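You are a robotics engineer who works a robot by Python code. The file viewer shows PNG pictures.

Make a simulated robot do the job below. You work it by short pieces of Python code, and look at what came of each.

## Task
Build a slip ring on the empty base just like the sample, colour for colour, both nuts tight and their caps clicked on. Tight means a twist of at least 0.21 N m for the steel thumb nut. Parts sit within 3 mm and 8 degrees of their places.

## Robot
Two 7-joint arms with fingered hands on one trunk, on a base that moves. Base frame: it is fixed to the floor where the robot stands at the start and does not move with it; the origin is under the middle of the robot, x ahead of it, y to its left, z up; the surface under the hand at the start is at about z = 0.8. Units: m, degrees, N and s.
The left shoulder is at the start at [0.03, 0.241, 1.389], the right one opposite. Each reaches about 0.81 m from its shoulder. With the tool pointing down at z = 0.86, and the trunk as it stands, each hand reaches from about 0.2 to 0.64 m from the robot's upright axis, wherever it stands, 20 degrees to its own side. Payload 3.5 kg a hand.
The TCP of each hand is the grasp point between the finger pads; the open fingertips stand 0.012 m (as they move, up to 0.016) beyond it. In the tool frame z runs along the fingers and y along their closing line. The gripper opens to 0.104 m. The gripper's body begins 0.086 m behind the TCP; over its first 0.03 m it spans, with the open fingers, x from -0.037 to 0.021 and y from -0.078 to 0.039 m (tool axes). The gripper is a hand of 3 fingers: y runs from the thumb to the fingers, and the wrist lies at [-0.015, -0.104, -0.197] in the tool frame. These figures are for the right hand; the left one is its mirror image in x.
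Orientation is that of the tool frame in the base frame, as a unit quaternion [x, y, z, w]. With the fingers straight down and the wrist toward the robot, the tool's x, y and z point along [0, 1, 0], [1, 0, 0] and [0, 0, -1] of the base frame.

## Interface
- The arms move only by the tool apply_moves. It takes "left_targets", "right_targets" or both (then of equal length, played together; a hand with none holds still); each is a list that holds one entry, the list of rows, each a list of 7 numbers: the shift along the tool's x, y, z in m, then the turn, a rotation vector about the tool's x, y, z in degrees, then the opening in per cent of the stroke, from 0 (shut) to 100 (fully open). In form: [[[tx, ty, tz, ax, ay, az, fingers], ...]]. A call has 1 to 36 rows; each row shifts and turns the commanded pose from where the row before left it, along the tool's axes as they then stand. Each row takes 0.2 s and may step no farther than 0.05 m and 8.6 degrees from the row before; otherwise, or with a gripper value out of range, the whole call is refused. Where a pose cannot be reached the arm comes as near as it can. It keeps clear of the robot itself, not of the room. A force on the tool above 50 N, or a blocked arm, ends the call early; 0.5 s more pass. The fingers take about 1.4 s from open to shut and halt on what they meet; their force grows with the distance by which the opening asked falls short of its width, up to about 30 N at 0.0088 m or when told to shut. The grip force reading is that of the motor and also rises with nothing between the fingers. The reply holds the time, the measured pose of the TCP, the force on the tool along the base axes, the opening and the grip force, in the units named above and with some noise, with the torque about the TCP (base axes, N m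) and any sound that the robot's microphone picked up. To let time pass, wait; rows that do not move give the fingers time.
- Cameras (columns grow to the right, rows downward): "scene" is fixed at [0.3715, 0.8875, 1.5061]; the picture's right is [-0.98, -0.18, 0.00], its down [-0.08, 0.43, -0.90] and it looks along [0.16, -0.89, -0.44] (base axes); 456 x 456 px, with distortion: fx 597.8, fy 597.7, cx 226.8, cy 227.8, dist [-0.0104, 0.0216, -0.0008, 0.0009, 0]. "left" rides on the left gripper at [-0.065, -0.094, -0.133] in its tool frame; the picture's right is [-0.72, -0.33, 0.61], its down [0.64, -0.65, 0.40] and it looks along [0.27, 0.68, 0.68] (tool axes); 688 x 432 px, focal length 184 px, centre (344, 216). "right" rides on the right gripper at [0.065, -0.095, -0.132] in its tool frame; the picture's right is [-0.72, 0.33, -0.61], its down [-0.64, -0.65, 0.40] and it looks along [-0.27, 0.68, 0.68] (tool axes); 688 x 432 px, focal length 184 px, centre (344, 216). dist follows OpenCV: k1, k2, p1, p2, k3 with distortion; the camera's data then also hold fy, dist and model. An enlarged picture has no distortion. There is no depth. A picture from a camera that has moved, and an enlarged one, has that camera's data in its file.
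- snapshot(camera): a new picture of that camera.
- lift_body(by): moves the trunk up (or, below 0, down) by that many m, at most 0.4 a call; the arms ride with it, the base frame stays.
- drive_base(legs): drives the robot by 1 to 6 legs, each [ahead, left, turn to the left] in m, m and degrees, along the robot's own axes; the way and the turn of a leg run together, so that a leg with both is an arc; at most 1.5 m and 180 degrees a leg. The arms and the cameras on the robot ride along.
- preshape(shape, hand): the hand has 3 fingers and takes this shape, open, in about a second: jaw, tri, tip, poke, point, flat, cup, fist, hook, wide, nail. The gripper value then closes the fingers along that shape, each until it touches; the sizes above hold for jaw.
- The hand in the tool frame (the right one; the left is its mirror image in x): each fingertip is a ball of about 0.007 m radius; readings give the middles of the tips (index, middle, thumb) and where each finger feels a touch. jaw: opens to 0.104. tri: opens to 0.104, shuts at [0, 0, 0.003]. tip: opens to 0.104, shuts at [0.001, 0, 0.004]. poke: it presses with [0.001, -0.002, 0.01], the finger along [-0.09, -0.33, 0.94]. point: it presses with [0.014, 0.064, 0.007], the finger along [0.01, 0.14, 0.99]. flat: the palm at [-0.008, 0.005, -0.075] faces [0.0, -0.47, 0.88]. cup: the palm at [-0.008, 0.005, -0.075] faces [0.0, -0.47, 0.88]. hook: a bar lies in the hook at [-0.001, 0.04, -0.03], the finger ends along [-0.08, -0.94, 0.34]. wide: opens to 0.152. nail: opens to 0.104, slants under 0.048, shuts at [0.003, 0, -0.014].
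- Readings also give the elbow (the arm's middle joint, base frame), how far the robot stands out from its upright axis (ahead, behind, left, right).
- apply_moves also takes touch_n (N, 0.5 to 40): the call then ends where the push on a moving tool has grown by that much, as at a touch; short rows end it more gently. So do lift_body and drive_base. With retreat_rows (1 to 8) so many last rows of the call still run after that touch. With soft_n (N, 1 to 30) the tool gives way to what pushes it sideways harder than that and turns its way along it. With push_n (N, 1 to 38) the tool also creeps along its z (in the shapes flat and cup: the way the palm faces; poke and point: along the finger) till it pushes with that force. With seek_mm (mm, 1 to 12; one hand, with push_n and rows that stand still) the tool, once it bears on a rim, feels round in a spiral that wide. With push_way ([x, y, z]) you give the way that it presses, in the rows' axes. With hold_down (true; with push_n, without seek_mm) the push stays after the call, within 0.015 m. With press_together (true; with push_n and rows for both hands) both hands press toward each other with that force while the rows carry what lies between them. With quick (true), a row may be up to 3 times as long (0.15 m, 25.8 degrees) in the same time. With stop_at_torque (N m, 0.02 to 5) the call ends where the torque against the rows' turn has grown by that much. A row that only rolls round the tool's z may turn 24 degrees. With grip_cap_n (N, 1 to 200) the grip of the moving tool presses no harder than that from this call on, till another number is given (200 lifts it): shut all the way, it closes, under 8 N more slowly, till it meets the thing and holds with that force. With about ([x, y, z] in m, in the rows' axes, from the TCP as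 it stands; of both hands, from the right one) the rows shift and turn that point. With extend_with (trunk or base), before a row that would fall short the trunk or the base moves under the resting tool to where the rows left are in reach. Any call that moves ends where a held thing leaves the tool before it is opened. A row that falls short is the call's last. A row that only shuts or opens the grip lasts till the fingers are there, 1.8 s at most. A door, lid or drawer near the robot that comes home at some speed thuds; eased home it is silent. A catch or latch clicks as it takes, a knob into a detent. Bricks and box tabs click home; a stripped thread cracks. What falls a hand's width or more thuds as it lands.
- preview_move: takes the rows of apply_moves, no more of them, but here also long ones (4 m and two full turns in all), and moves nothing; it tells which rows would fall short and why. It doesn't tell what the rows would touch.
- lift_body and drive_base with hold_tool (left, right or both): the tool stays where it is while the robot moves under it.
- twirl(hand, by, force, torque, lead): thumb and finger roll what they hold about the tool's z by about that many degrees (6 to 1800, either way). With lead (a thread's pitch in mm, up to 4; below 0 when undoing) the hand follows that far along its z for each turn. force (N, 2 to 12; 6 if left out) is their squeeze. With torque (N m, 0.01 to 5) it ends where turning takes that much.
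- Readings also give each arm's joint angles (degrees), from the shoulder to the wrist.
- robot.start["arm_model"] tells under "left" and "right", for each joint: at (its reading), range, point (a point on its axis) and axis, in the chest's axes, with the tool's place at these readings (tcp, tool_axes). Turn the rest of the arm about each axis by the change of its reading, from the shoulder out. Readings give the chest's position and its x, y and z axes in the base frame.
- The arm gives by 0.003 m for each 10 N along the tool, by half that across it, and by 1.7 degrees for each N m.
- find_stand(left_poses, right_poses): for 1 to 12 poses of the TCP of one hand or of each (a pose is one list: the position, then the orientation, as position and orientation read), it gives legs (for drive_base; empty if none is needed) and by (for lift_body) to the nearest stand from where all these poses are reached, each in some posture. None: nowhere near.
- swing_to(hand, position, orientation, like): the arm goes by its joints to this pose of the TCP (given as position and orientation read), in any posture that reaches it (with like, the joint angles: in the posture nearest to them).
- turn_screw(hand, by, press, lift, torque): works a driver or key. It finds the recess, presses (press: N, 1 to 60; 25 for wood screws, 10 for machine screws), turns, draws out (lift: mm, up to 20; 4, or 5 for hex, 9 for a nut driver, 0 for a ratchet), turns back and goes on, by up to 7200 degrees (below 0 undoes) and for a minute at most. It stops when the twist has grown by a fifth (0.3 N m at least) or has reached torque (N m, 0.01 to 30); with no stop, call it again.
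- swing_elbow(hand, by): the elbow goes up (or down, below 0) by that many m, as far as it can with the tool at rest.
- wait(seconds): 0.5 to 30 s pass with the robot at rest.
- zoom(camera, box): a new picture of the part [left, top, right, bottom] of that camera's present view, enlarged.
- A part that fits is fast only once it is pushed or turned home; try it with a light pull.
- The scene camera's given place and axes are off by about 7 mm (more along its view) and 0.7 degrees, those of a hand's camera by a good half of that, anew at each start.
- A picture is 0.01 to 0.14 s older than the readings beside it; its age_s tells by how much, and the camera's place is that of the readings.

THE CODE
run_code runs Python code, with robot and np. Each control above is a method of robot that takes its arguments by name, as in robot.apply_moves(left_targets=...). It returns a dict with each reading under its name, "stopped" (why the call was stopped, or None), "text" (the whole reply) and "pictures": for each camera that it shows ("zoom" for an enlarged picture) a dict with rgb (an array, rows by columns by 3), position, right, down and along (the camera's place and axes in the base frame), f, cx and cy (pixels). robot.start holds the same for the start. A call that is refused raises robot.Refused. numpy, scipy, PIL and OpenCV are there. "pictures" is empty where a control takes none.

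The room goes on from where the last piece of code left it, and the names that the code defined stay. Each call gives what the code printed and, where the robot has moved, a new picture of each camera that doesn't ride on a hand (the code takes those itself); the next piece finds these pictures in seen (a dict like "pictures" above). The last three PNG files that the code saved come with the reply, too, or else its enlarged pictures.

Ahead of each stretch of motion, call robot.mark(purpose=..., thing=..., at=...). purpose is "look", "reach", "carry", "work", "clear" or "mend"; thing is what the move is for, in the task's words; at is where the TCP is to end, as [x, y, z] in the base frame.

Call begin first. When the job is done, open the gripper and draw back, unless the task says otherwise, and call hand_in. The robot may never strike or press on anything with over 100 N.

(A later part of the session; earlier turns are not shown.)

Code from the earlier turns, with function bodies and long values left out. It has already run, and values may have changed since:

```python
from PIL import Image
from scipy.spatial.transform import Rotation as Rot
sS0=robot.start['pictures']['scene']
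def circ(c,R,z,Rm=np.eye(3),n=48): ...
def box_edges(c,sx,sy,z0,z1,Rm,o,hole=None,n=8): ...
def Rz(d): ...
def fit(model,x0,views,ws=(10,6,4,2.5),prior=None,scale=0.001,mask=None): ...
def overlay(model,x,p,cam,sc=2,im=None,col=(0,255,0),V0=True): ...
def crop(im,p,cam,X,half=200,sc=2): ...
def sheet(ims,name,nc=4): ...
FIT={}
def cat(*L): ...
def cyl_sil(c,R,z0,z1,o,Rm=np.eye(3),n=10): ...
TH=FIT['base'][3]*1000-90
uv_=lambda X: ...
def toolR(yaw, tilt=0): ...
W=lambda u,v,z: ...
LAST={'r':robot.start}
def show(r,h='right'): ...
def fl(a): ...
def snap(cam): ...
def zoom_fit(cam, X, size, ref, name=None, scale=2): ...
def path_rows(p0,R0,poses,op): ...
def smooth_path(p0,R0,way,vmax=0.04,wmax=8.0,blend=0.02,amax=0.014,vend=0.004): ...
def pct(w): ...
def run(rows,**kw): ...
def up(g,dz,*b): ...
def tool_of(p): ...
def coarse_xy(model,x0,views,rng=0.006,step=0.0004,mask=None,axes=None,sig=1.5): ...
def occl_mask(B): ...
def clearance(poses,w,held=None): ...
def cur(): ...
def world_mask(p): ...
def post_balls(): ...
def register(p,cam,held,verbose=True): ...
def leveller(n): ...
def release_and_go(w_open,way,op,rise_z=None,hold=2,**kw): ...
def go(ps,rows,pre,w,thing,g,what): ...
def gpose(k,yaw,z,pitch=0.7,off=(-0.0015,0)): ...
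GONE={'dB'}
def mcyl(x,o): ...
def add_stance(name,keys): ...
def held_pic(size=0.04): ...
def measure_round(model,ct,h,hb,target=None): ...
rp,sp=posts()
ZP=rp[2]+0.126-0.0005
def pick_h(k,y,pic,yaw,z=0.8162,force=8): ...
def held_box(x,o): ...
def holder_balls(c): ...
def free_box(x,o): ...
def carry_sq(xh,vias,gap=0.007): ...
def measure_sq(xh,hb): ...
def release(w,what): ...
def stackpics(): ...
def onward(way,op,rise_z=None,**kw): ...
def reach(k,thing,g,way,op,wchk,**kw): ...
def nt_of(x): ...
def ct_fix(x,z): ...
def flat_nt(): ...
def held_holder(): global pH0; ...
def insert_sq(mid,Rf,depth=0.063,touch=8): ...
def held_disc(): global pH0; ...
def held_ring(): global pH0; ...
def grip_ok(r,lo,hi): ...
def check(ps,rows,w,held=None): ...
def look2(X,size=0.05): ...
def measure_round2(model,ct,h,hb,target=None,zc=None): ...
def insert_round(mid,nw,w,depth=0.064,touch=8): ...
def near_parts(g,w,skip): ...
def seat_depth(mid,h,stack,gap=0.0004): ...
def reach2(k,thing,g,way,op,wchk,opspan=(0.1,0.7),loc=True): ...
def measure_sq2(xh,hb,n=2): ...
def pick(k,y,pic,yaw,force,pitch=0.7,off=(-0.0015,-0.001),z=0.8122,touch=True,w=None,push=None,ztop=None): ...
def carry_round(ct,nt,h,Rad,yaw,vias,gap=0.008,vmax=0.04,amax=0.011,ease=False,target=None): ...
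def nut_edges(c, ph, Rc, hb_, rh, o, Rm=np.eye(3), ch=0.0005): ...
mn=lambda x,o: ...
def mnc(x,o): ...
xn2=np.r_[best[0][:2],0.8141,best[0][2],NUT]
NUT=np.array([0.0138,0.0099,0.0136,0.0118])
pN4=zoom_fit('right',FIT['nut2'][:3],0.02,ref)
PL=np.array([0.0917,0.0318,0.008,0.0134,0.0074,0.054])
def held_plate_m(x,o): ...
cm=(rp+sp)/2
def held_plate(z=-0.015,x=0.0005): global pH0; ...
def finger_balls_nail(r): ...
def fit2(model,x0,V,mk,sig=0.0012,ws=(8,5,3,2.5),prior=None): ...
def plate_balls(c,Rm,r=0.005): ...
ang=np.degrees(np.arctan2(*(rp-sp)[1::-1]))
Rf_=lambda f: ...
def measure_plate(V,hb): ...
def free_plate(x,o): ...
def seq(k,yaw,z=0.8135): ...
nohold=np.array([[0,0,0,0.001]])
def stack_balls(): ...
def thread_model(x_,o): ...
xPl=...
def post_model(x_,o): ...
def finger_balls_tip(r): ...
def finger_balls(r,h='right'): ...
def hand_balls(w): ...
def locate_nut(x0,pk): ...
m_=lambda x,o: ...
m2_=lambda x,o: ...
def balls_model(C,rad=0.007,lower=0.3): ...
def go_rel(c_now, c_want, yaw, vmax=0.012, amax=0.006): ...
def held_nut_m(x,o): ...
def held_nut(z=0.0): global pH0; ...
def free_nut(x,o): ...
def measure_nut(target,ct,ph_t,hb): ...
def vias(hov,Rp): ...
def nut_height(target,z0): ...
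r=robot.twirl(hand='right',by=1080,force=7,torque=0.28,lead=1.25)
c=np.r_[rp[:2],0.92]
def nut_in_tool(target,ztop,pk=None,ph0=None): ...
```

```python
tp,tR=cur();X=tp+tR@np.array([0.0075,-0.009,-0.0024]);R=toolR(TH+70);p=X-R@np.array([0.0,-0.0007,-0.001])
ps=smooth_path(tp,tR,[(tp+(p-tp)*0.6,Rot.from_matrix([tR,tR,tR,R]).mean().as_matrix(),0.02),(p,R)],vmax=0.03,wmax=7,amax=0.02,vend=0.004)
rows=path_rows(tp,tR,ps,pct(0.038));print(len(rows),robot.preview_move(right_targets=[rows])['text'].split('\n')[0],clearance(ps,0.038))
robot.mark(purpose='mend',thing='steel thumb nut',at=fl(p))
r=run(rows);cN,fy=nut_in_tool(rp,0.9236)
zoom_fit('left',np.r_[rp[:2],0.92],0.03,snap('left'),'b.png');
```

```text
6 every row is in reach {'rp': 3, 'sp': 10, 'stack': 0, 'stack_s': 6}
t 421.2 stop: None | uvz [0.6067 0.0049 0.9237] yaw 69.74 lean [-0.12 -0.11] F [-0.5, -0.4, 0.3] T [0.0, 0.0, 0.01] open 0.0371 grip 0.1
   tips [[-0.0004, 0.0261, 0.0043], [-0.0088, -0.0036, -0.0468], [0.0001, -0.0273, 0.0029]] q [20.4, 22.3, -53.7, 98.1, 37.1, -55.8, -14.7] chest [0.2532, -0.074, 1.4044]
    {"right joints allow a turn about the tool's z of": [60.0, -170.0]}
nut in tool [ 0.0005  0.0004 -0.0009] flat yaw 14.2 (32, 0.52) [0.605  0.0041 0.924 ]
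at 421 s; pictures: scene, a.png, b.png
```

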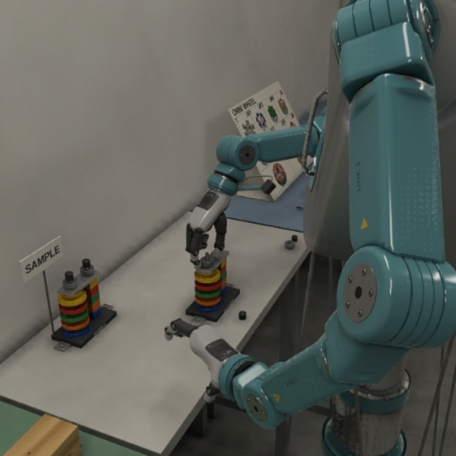

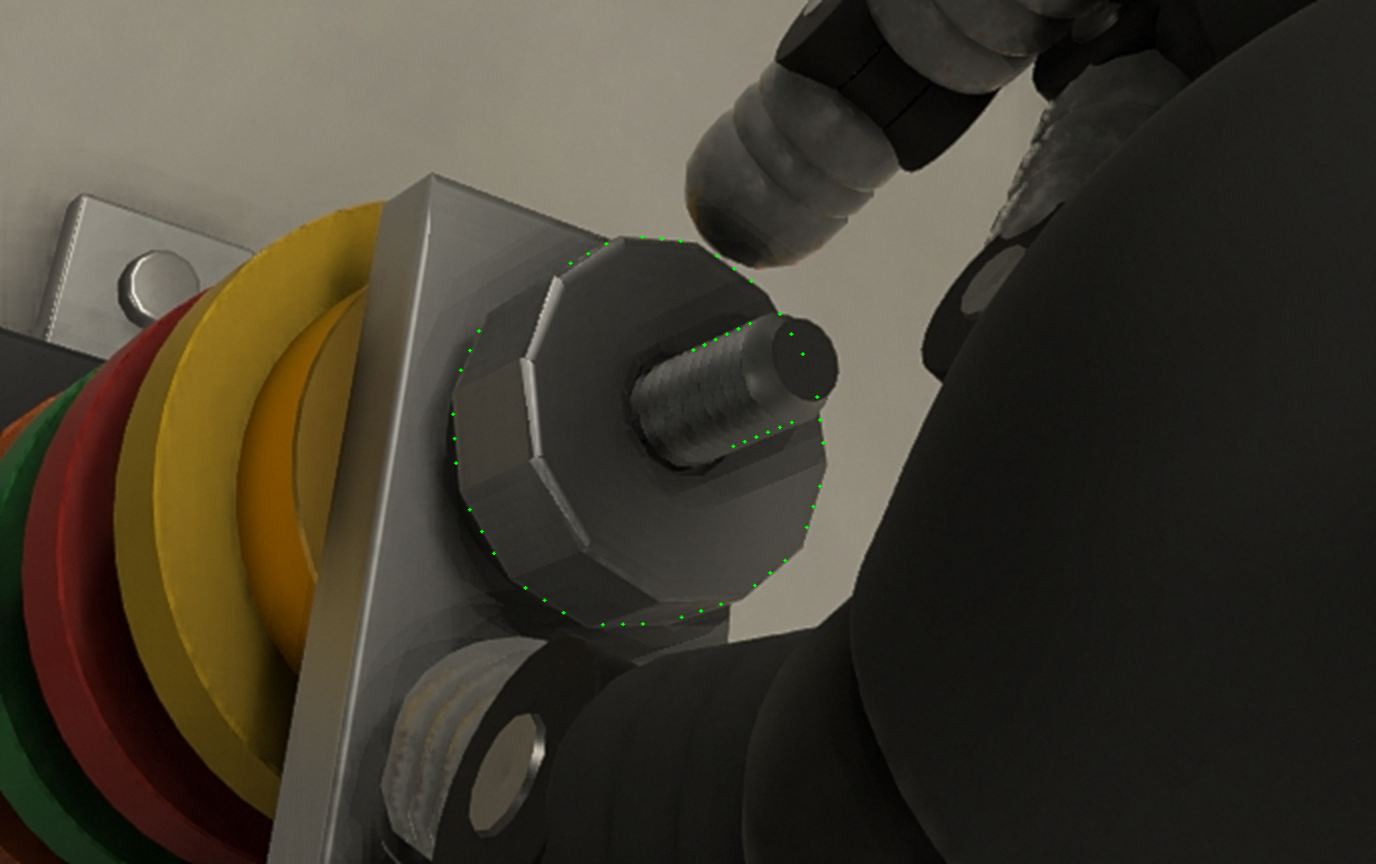

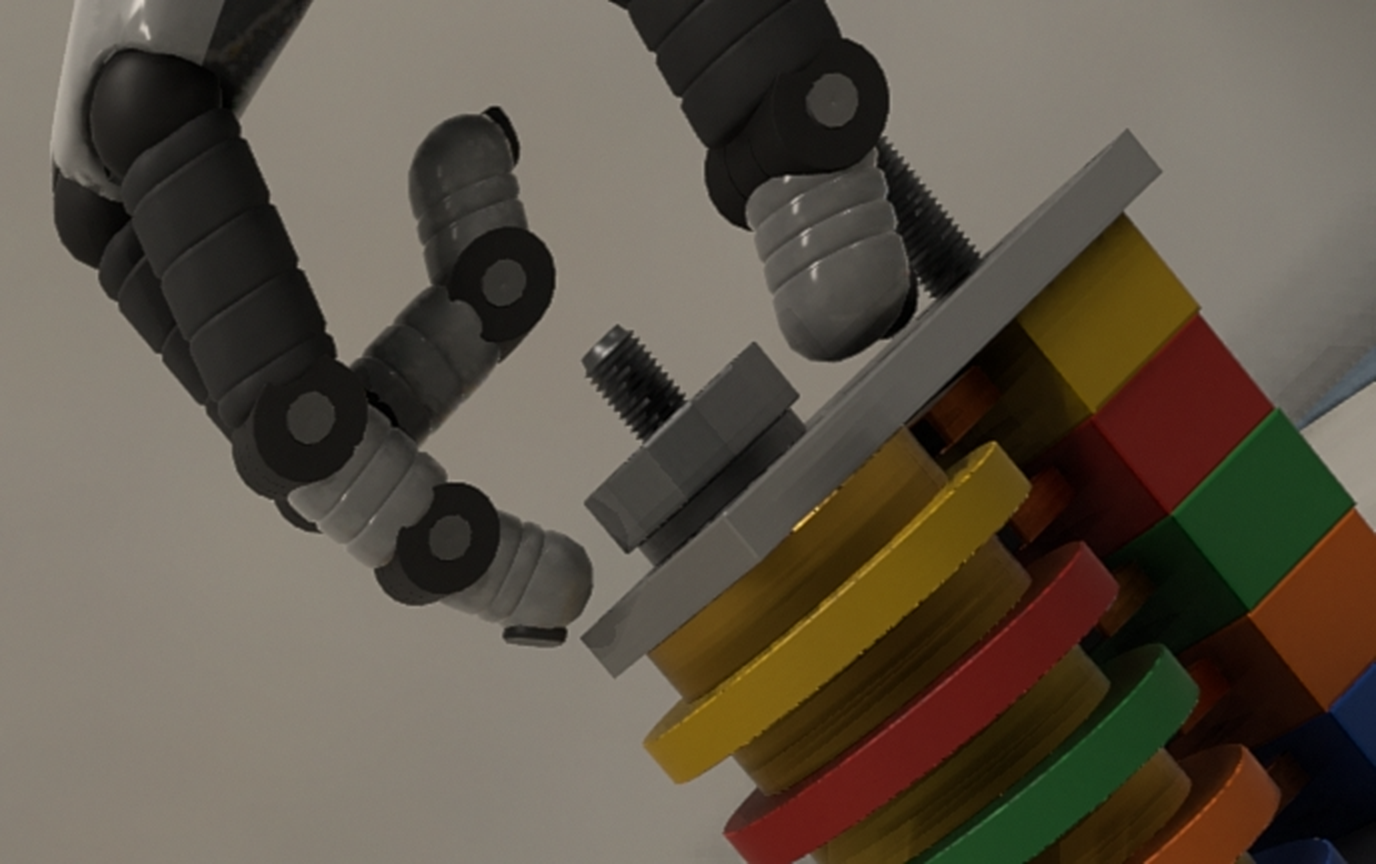

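```python
robot.mark(purpose='work',thing='steel thumb nut',at=fl(cur()[0]))
r=run([[0,0,0,0,0,0,0]]*3,grip_cap_n=200)
pre=zoom_fit('left',np.r_[rp[:2],0.92],0.03,snap('left'),'c.png')
if r['right_opening']>0.012:
    r=run([[0,0,0,0,0,2.5,0]]*18,stop_at_torque=0.28)
    xz=nut_height(rp,0.9236)
    zoom_fit('left',np.r_[rp[:2],0.92],0.03,snap('left'),'b.png');
```

```text
t 423.2 stop: None | uvz [0.607  0.0048 0.9232] yaw 69.85 lean [-0.01 -0.23] F [0.9, -0.6, 0.3] T [0.05, -0.05, -0.02] open 0.0182 grip 29.9
   tips [[0.0006, 0.017, 0.0044], [-0.0075, -0.0028, -0.0561], [0.0001, -0.0172, 0.0029]] q [20.4, 22.3, -53.7, 98.0, 37.1, -55.7, -14.8] chest [0.2535, -0.0741, 1.4044]
    {'left_mean force': [-0.04, -0.18, -0.16], 'right_mean force': [-0.13, -0.22, 0.15], 'right_touch': [[0.0001, 0.0128, 0.0036], None, [0.0002, -0.0133, 0.0032]], "right joints allow a turn about the tool's z of": [60.0, -170.0]}
t 428.6 stop: stopped in row 18 (right hand): the torque grew by the amount asked; the commanded pose is now the measured one | uvz [0.6067 0.0034 0.9217] yaw 27.58 lean [ 0.01 -0.26] F [0.4, -3.9, 0.8] T [0.03, -0.02, 0.22] open 0.0173 grip 30.4
   tips [[0.0006, 0.0171, 0.0041], [-0.0078, -0.0027, -0.0582], [0.0027, -0.0165, 0.0032]] q [6.5, 12.1, -47.9, 104.2, -6.0, -66.0, 30.1] chest [0.2524, -0.0745, 1.4041]
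    {'right_touch': [[0.0007, 0.0126, 0.0042], None, [0.0035, -0.0134, 0.0029]], "right joints allow a turn about the tool's z of": [30.0, -210.0], 'stopped in row 18 (right hand)': 'the torque grew by the amount asked; the commanded pose is now the measured one'}
nut top 0.92355 above plate 14.03 phase 6.4 (65, 0.59) in tool [ 0.0008  0.0007 -0.0014]
at 429 s; pictures: scene, c.png, a.png, b.png
```

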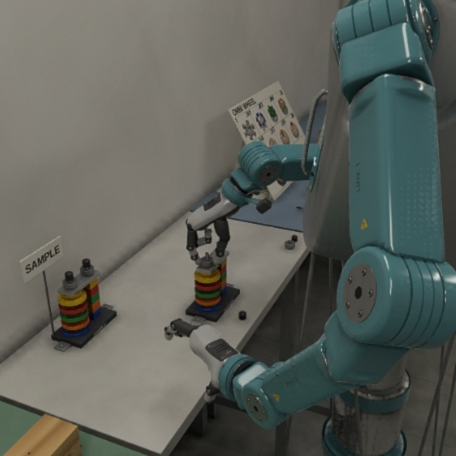

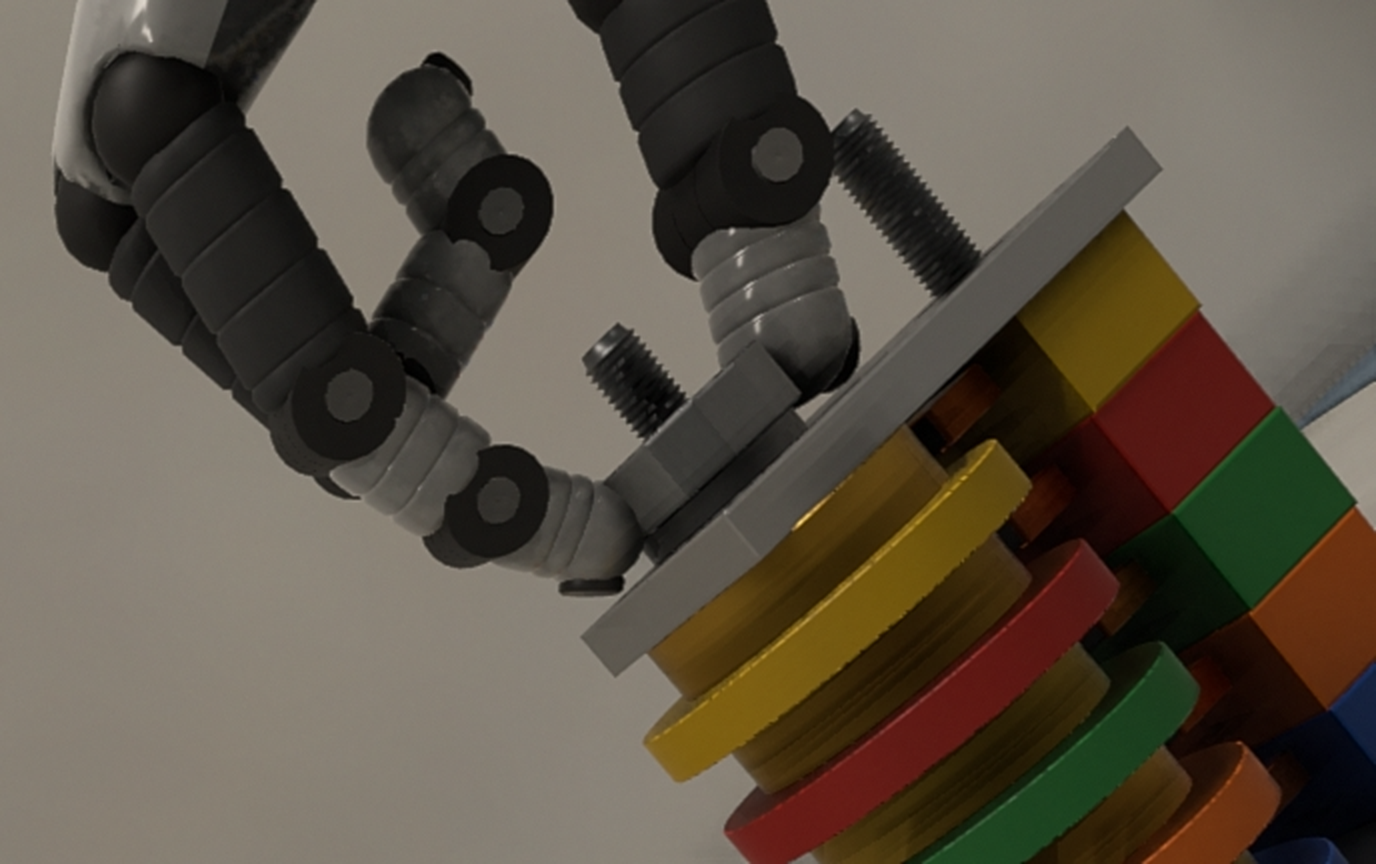

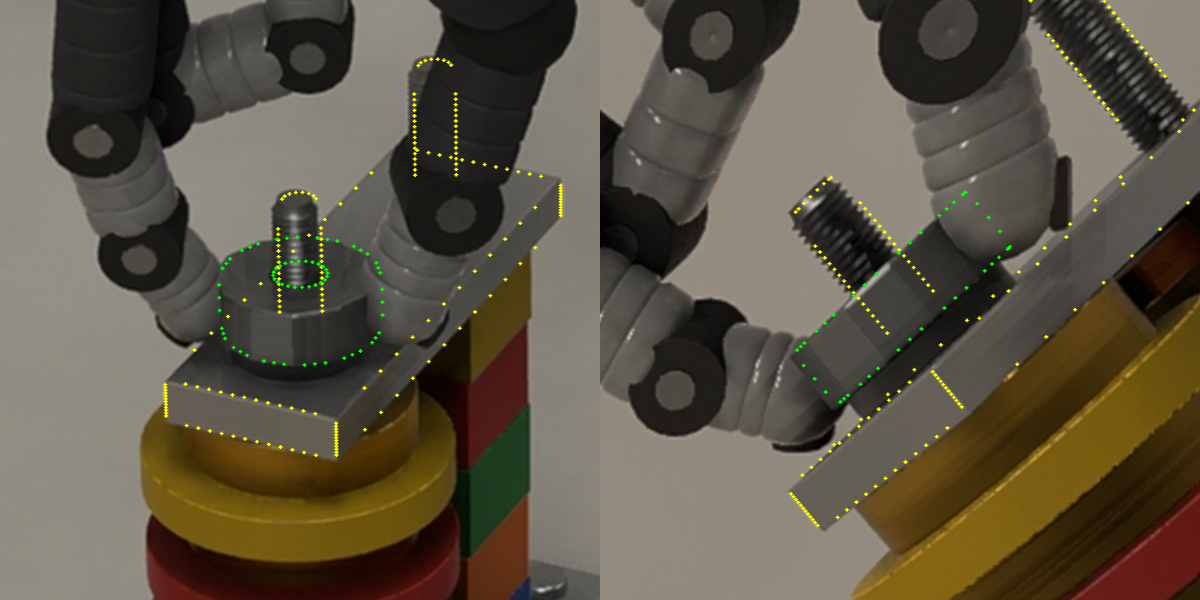

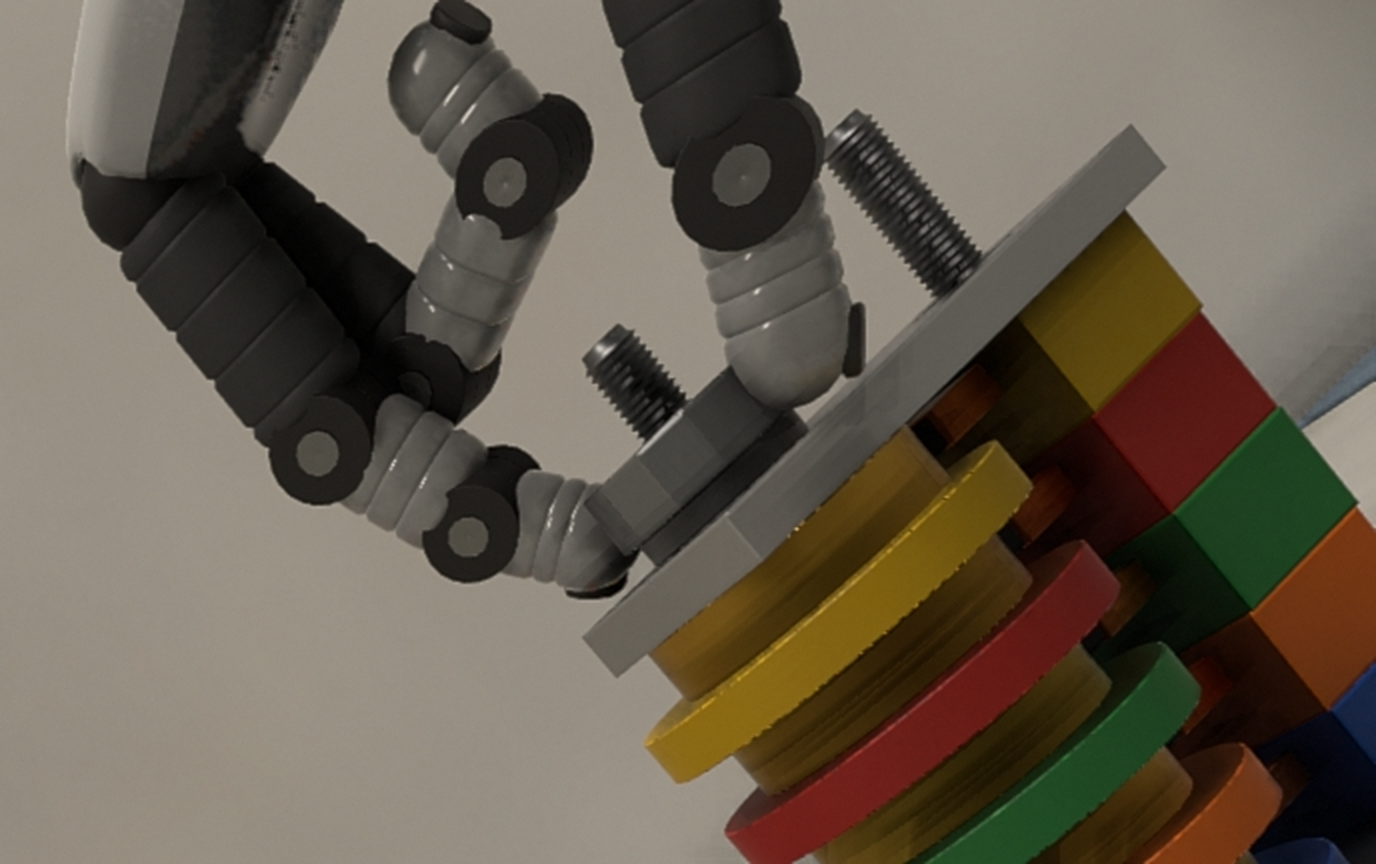

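```python
r=run([[0,0,0,0,0,1.5,0]]*8,stop_at_torque=0.10)
xz=nut_height(rp,0.9236)
```

```text
t 431.7 stop: None | uvz [0.6064 0.0061 0.9235] yaw 15.73 lean [ 0.1  -0.06] F [0.8, -0.9, -0.2] T [0.0, 0.0, 0.3] open 0.0173 grip 30.0
   tips [[0.0006, 0.0171, 0.0041], [-0.0078, -0.0027, -0.0582], [-0.0001, -0.0167, 0.003]] q [5.3, 9.0, -49.0, 103.2, -15.4, -70.6, 42.4] chest [0.2523, -0.0743, 1.4043]
    {'right_touch': [[-0.0008, 0.0131, 0.0042], None, [0.0018, -0.0131, 0.0032]], "right joints allow a turn about the tool's z of": [20.0, -230.0]}
nut top 0.92346 above plate 13.94 phase 3.6 (66, 0.7) in tool [-0.0015 -0.0002 -0.0006]
at 432 s; pictures: scene, a.png
```

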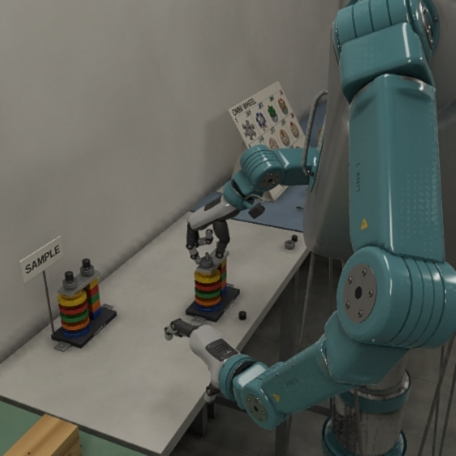

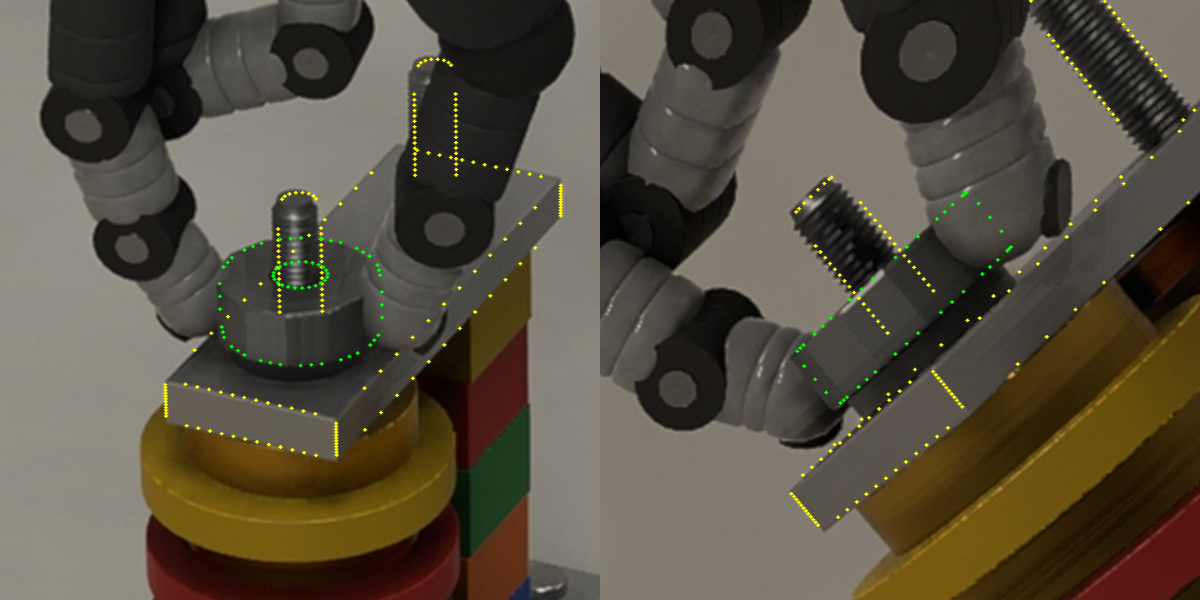

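```python
r=release(0.040,'steel thumb nut')
best=None
for ph in np.arange(0,30,6):
    m_=lambda x,o:nut_edges(x[:3],x[3]*100,NUT[0],NUT[1],0.0046,o)
    x=coarse_xy(m_,np.r_[xn2[:3],np.radians(ph)/100],[(pN4,'right')],rng=0.003)
    x,q=fit(m_,x,[(pN4,'right')],ws=(10,6,3),prior=lambda x:np.array([(x[2]-0.814)/0.0005]))
    if best is None or q[1]<best[1][1]: best=(x,q)
x,q=best;print(uv_(x[:3]),(np.degrees(x[3]*100)+15-TH)%30,q);xn2[:4]=x;FIT['nut2'][:3]=x[:3]
k='nut2';yaw=(np.degrees(x[3]*100)+15-TH+5)%30-5
g=gpose(k,yaw,0.814,pitch=0,off=(0.0002,-0.0006));print(yaw,near_parts(g,0.040,k))
way=[(W(0.595,-0.12,ZP+0.026),toolR(TH+yaw),0.05),up(g,0.07,0.045),up(g,0.024)]
ps,rows=onward(way,0.040);check(ps,rows,0.042)
c=cm+[0,0,0.108];zoom_fit('scene',c,0.045,sS0,'a.png');
```

```text
t 433.3 stop: None | uvz [0.6064 0.0061 0.9234] yaw 15.25 lean [0. 0.] F [-0.2, 0.4, -0.1] T [0.01, -0.02, -0.03] open 0.0395 grip 0.1
   tips [[0.0002, 0.0276, 0.0038], [-0.0091, -0.0041, -0.048], [-0.0005, -0.0283, 0.0022]] q [5.2, 8.8, -48.9, 103.1, -15.7, -70.8, 42.8] chest [0.2523, -0.0741, 1.4043]
    {'left_mean force': [0.15, -0.08, -0.17], 'right_mean force': [0.08, -0.03, -0.04], "right joints allow a turn about the tool's z of": [20.0, -230.0]}
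[ 0.5426 -0.3374  0.8145] 18.106929204845258 (61, 0.33)
18.106929204845258 {}
14 rows; clear {'rp': 11, 'sp': 17, 'stack': 11} from 1 | every row is in reach
at 433 s; pictures: scene, a.png
```

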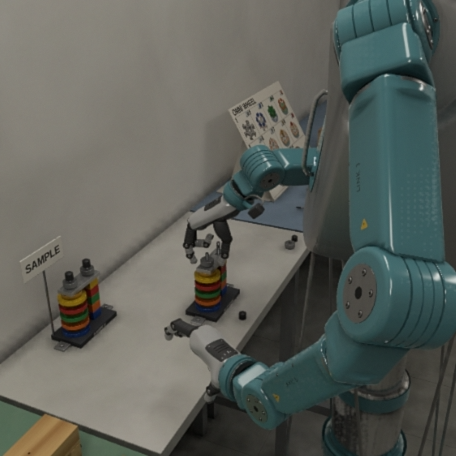

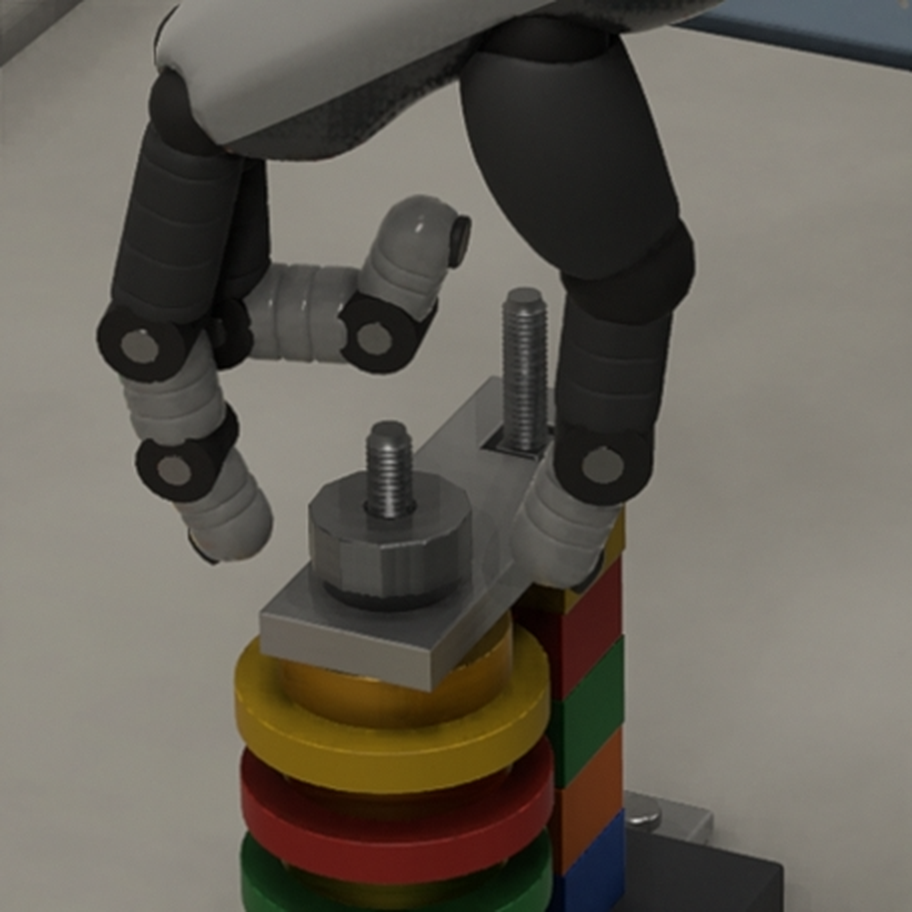

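```python
robot.mark(purpose='reach',thing='steel thumb nut',at=fl(g[0]));r=run(rows)
pk=zoom_fit('right',xn2[:3],0.03,snap('right'));y=locate_nut(xn2,pk)
m_=lambda x,o:nut_edges(x[:3],x[3]*100,NUT[0],NUT[1],0.0046,o);tp,tR=tool_of(pk)
for zs in(0.0003,0.001,0.005):
    x_,q=fit(m_,y,[(pk,'right')],ws=(5,3),mask=world_mask(pk),prior=lambda x:np.array([(x[2]-0.8138)/zs]));print(zs,tR.T@(x_[:3]-tp),uv_(x_[:3]),(np.degrees(x_[3]*100)+15-TH)%30,q)
    if zs==0.001: cN=tR.T@(x_[:3]-tp);fy=(np.degrees(x_[3]*100)+15-TH)%30
c=cm+[0,0,0.108];pA=zoom_fit('scene',c,0.045,sS0);pB=zoom_fit('left',c,0.035,snap('left'))
im=[overlay(post_model,None,p,c_,col=(255,255,0)) for p,c_ in((pA,'scene'),register(pB,'left',nohold))]
sheet([crop(i,p,c_,c,400) for i,(p,c_) in zip(im,((pA,'scene'),(pB,'left')))],'b.png',2)
```

```text
t 436.5 stop: None | uvz [ 0.5424 -0.3371  0.8394] yaw 18.16 lean [-0.05 -0.1 ] F [-0.4, 0.0, -0.2] T [-0.01, -0.01, -0.01] open 0.0397 grip 0.1
   tips [[-0.0002, 0.0265, 0.0044], [-0.0082, -0.0039, -0.0472], [-0.0005, -0.0283, 0.0022]] q [-24.7, 55.1, -26.3, 99.9, 2.8, -19.0, 46.1] chest [0.2523, -0.0741, 1.4046]
    {"right joints allow a turn about the tool's z of": [100.0, -20.0]}
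[ 0.5422 -0.3365  0.8139] 17.868765420824978 (34, 0.22)
0.0003 [0.002  0.0003 0.0255] [ 0.5422 -0.3366  0.8138] 17.655085999156242 (58, 0.42)
0.001 [0.0021 0.0003 0.0255] [ 0.5422 -0.3366  0.8138] 17.67372704960748 (58, 0.43)
0.005 [0.0021 0.0003 0.0255] [ 0.5422 -0.3366  0.8138] 17.67653580248991 (58, 0.43)
 reg left [ 2.58 -3.99 -0.72] (153, 0.71)
at 437 s; pictures: scene, a.png, b.png
```

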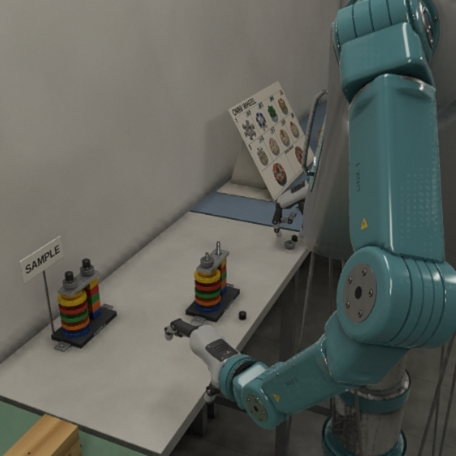

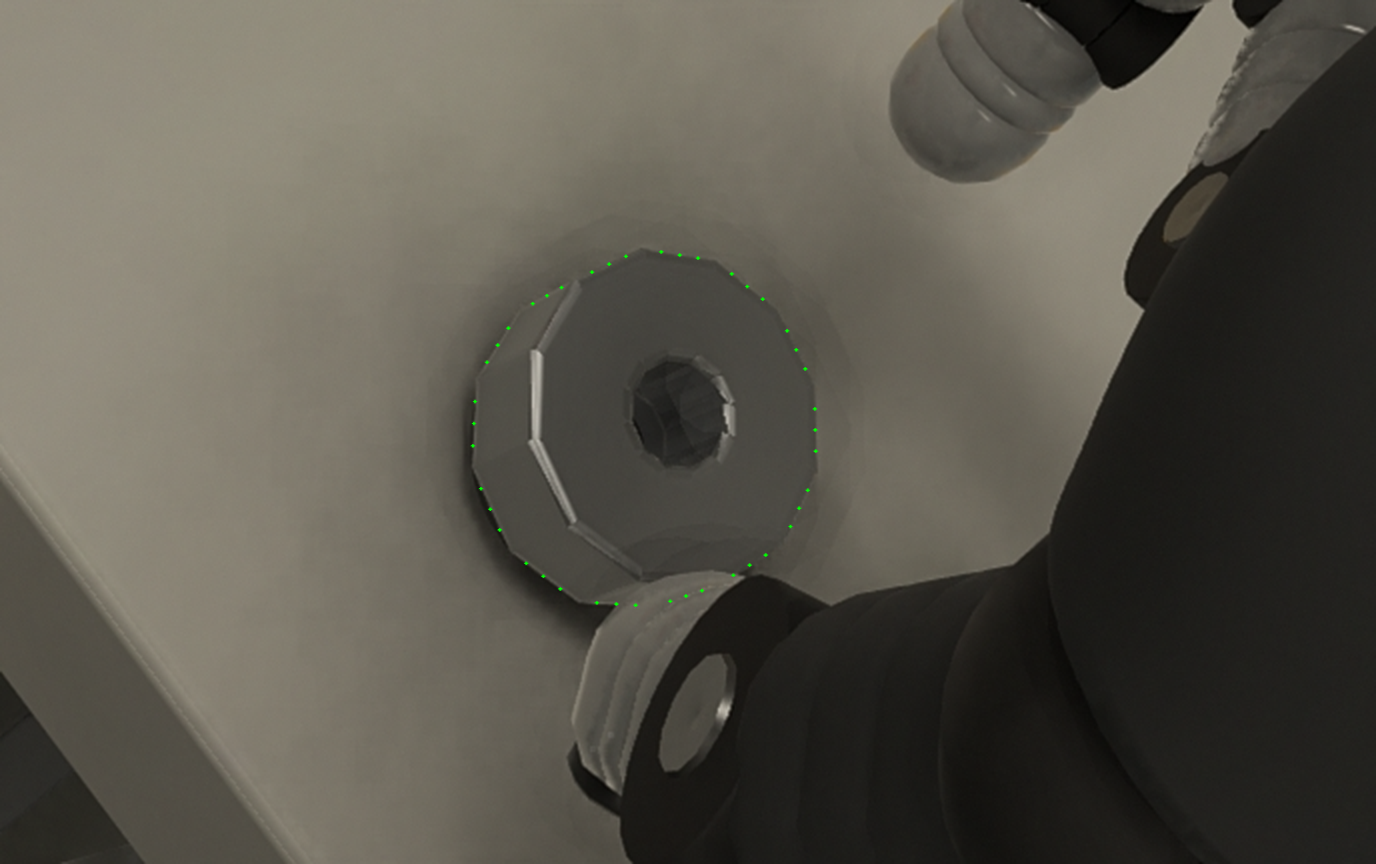

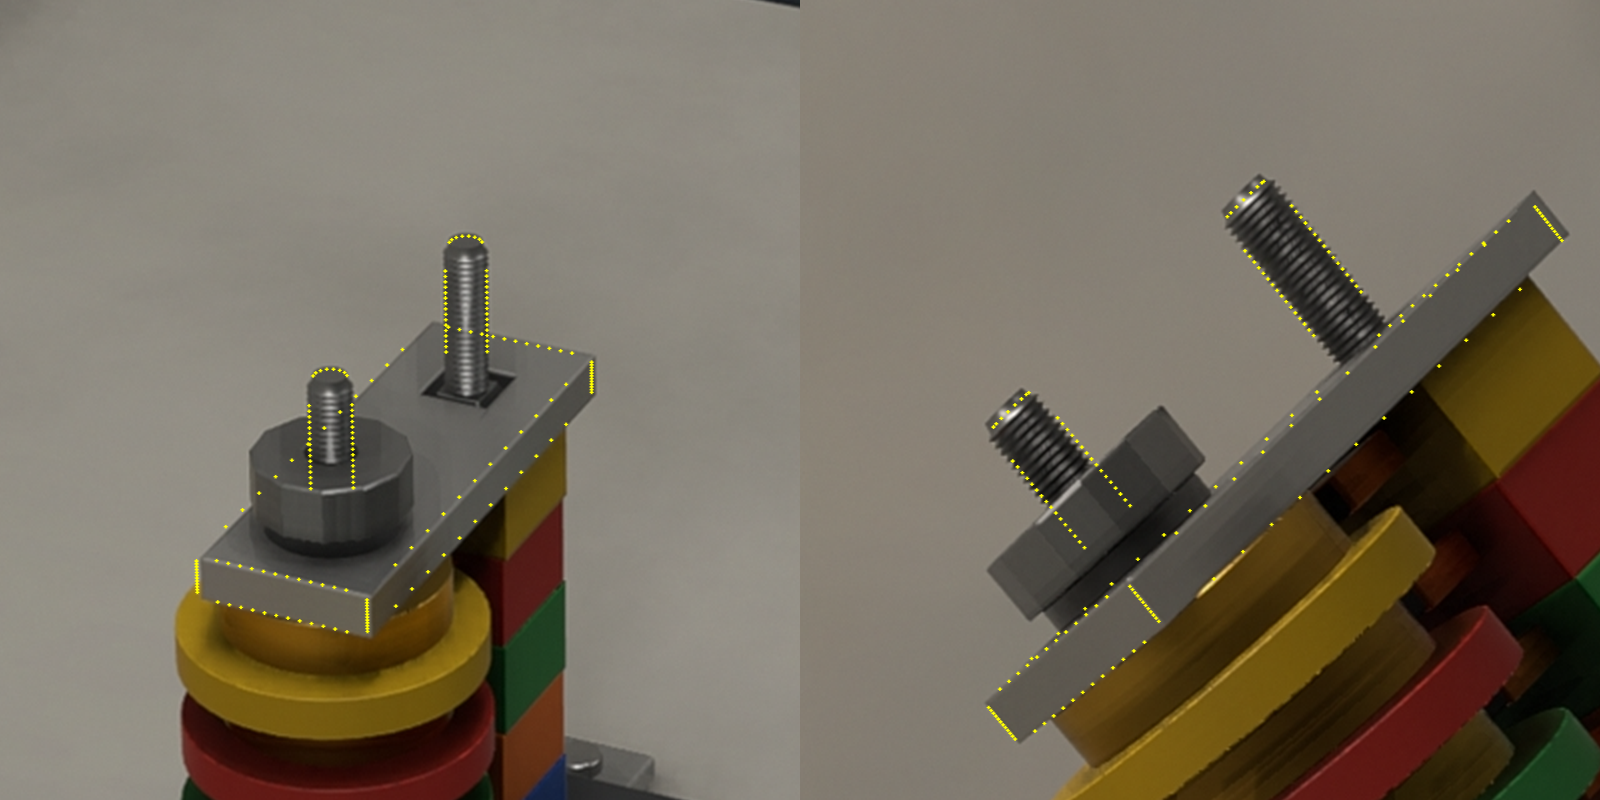

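```python
NUTS={}
def thread_model(x_,o):
    E=[]
    for nm,q in(('r',rp),('s',sp)):
        if nm in CAPS: continue
        E.append(cyl_sil(q,0.0037,0.114 if nm in NUTS else 0.102,0.123,o,n=16))
        P,T,N=circ(q,0.0029,0.1258,n=16);E.append((P,T,(((o-P)*N).sum(1)<0)^(o[2]<P[0,2])))
    for nm,x in NUTS.items(): E.append(nut_edges(x[:3],x[3],NUT[0],NUT[1],0,o))
    return cat(*E)
CAPS={}
def stack_balls():
    B=[[0,0,0,0.001]];return np.array(B)
best=None
for ph in np.arange(0,30,5):
    m_=lambda x,o:nut_edges(np.r_[rp[:2],0.9236]+x[:3],x[3]*100,NUT[0],NUT[1],0,o)
    x,q=fit(m_,[0,0,0,np.radians(ph)/100],[(pA,'scene')],ws=(6,4,2.5),prior=lambda x:x[:3]/0.0003)
    if best is None or q[1]<best[1][1]: best=(x,q)
print(best);NUTS['r']=np.r_[rp[:2],0.9236,best[0][3]*100]
post_model=thread_model
VR=[register(p,c_,nohold) for p,c_ in((pA,'scene'),(pB,'left'))]
xPl,q=fit(free_plate,xPl,VR,ws=(5,3,2),prior=lambda x:x[3:5]/0.01,mask=occl_mask(np.vstack([post_balls()[post_balls()[:,2]>0.912],[[*rp[:2],0.917,0.015]]])))
print(uv_(xPl[:3]),np.degrees(xPl[3:5]),np.degrees(xPl[5])-ang,q)
sheet([crop(overlay(free_plate,xPl,p,c_,im=overlay(post_model,None,p,c_,col=(255,255,0))),p,c_,c,400) for p,c_ in VR],'b.png',2)
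ps,rows=go_rel(cN,np.array([0.0002,-0.0006,-0.001]),fy)
if check(ps,rows,0.04):
    r=run(rows);r=run([[0,0,0,0,0,0,0]]*3,grip_cap_n=6);xh=held_nut()
```

```text
(array([-0.    ,  0.0001, -0.0002,  0.0011]), (45, 0.18))
 reg scene [-0.04  0.1  -0.11] (124, 0.34)
 reg left [ 0.1  -0.77 -0.44] (117, 0.59)
[ 0.6059 -0.023   0.9097] [-0.4117  0.0162] 0.08499315848668232 (173, 0.33)
6 rows; clear {} from 0 | every row is in reach
t 437.9 stop: None | uvz [ 0.544  -0.3369  0.8142] yaw 17.68 lean [ 0.05 -0.16] F [-0.1, -0.2, 0.5] T [0.03, 0.02, -0.01] open 0.0397 grip 0.1
   tips [[0.0003, 0.0278, 0.0036], [-0.0082, -0.0039, -0.0472], [-0.0005, -0.0283, 0.0022]] q [-21.6, 51.0, -28.4, 93.6, 1.9, -16.6, 44.5] chest [0.2523, -0.0741, 1.4046]
    {"right joints allow a turn about the tool's z of": [80.0, -290.0]}
t 439.7 stop: None | uvz [ 0.5438 -0.3371  0.8139] yaw 17.68 lean [ 0.05 -0.16] F [0.0, -0.5, -0.5] T [0.0, -0.03, -0.01] open 0.0223 grip 5.8
   tips [[0.0, 0.0162, 0.0038], [-0.0084, -0.0038, -0.0538], [-0.0004, -0.0202, 0.0019]] q [-21.7, 51.0, -28.4, 93.6, 1.9, -16.5, 44.5] chest [0.2523, -0.0741, 1.4046]
    {'left_mean force': [0.01, -0.09, 0.27], 'right_mean force': [0.09, -0.06, 0.23], 'right_touch': [[-0.0005, 0.0115, 0.0039], None, [0.001, -0.0152, 0.0039]], "right joints allow a turn about the tool's z of": [80.0, -290.0]}
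in hand [-0.08 -0.68  1.59] [ 1.76  3.62 12.47] (40, 0.36)
at 440 s; pictures: scene, b.png, a.png
```

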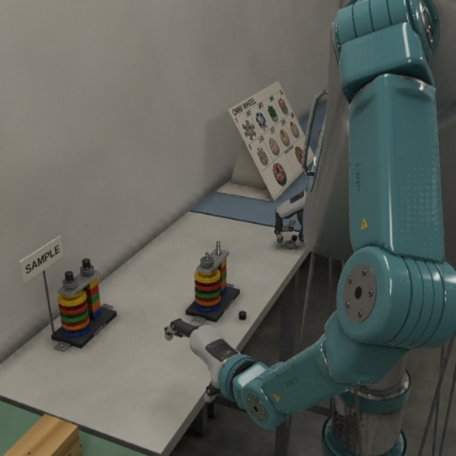

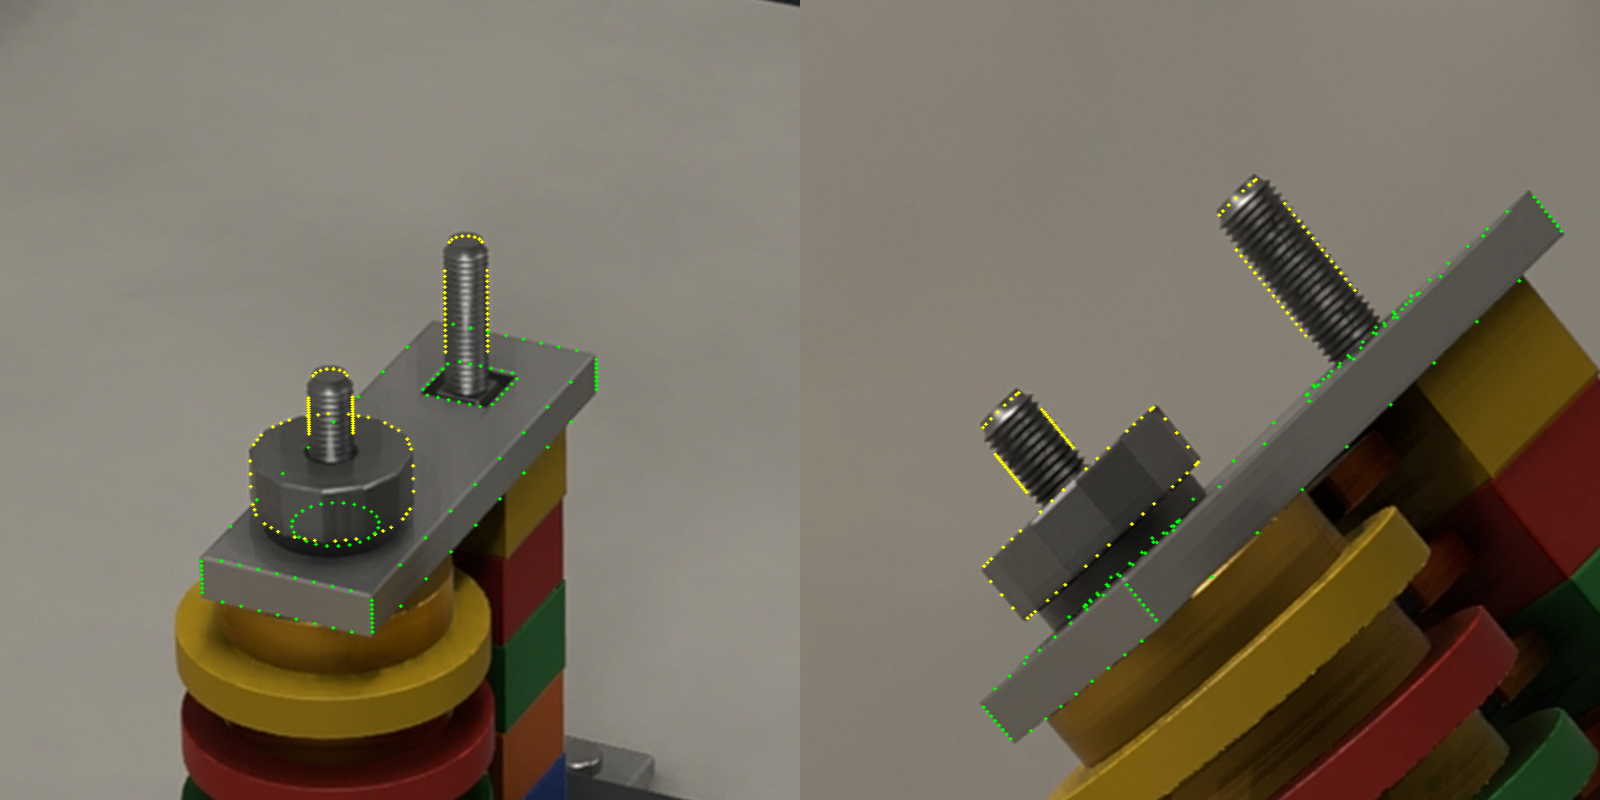

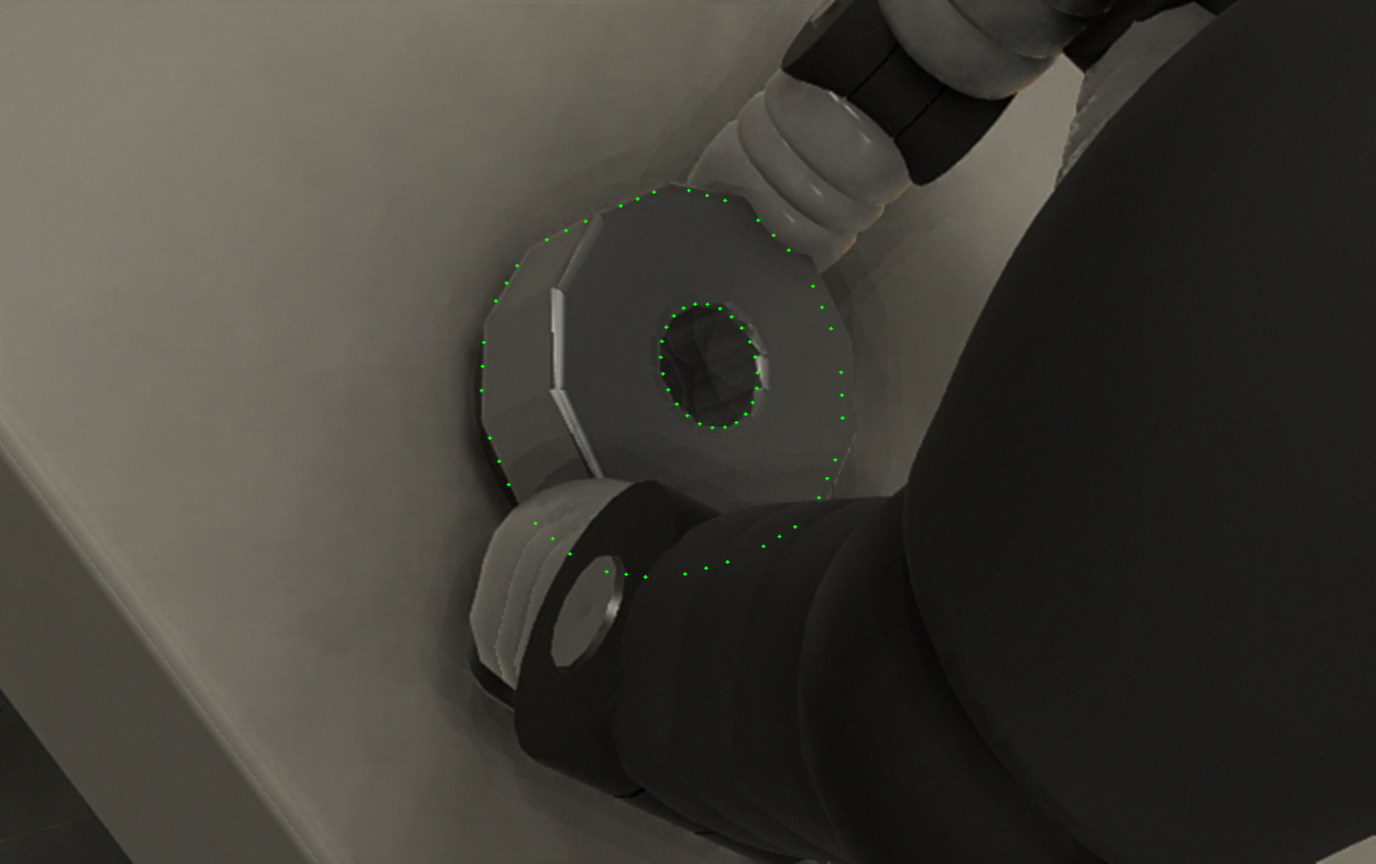

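```python
GONE.add('nut2')
def post_model(x_,o):
    Rm=Rz(np.degrees(xPl[5]));P,T,V=box_edges(xPl[:3],PL[0],PL[1],-0.008,0,Rm,o,n=12)
    if NUTS:
        mk=occl_mask(np.array([[*x[:2],x[2]-0.007,0.0155] for x in NUTS.values()]))
        d=P-o;d/=np.linalg.norm(d,axis=1)[:,None]
        for x in NUTS.values():
            c=x[:3]-[0,0,0.006]-o;t=d@c;V=V&~((np.linalg.norm(c-d*t[:,None],axis=1)<0.016)&(np.linalg.norm(P-o,axis=1)>t-0.005))
    return cat(thread_model(None,o),(P,T,V))
ct=np.array([0.0002,-0.0015,0.0]);tp,tR=cur();ph_t=np.radians(15)
robot.mark(purpose='carry',thing='steel thumb nut',at=fl(np.r_[sp[:2],0.929]))
def vias(hov,Rp):
    return [(tp+[0,0,0.045],tR,0.03),(W(0.595,-0.11,hov[2]+0.010),Rp,0.04)]
res=carry_round(ct,np.array([0,0,-1.]),0.014,0.0138,47,vias,gap=0.005,vmax=0.032,amax=0.007,ease=True,target=sp)
if res:
    r,hb=res
    if r['stopped'] is None: bot,nw=measure_nut(sp,ct,ph_t,hb)
```

```text
20 rows; clear {'rp': 28, 'sp': 5} from 5 | every row is in reach
t 444.0 stop: None | uvz [ 0.6075 -0.0477  0.9553] yaw 46.86 lean [-0.08  0.14] F [-0.1, -0.2, -0.9] T [0.01, 0.01, -0.04] open 0.0223 grip 5.8
   tips [[0.0, 0.0162, 0.0038], [-0.0085, -0.0023, -0.0582], [-0.0004, -0.0202, 0.0019]] q [16.9, 32.4, -53.8, 113.9, 20.5, -59.7, 18.7] chest [0.2524, -0.0742, 1.4042]
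    {'right_touch': [[-0.0006, 0.0113, 0.0042], None, [0.0003, -0.0156, 0.0026]], "right joints allow a turn about the tool's z of": [80.0, -210.0]}
aim [ 0.6077 -0.0488  0.9563]
 reg scene [-0.07  0.23 -0.06] (208, 0.3)
 reg left [-0.03 -0.8  -0.34] (190, 0.74)
(70, 0.78) bottom offset [0.12 0.25 4.74] tilt [-4.31  0.72] in tool [ 0.0007 -0.0017 -0.0001]
at 444 s; pictures: scene, a.png
```

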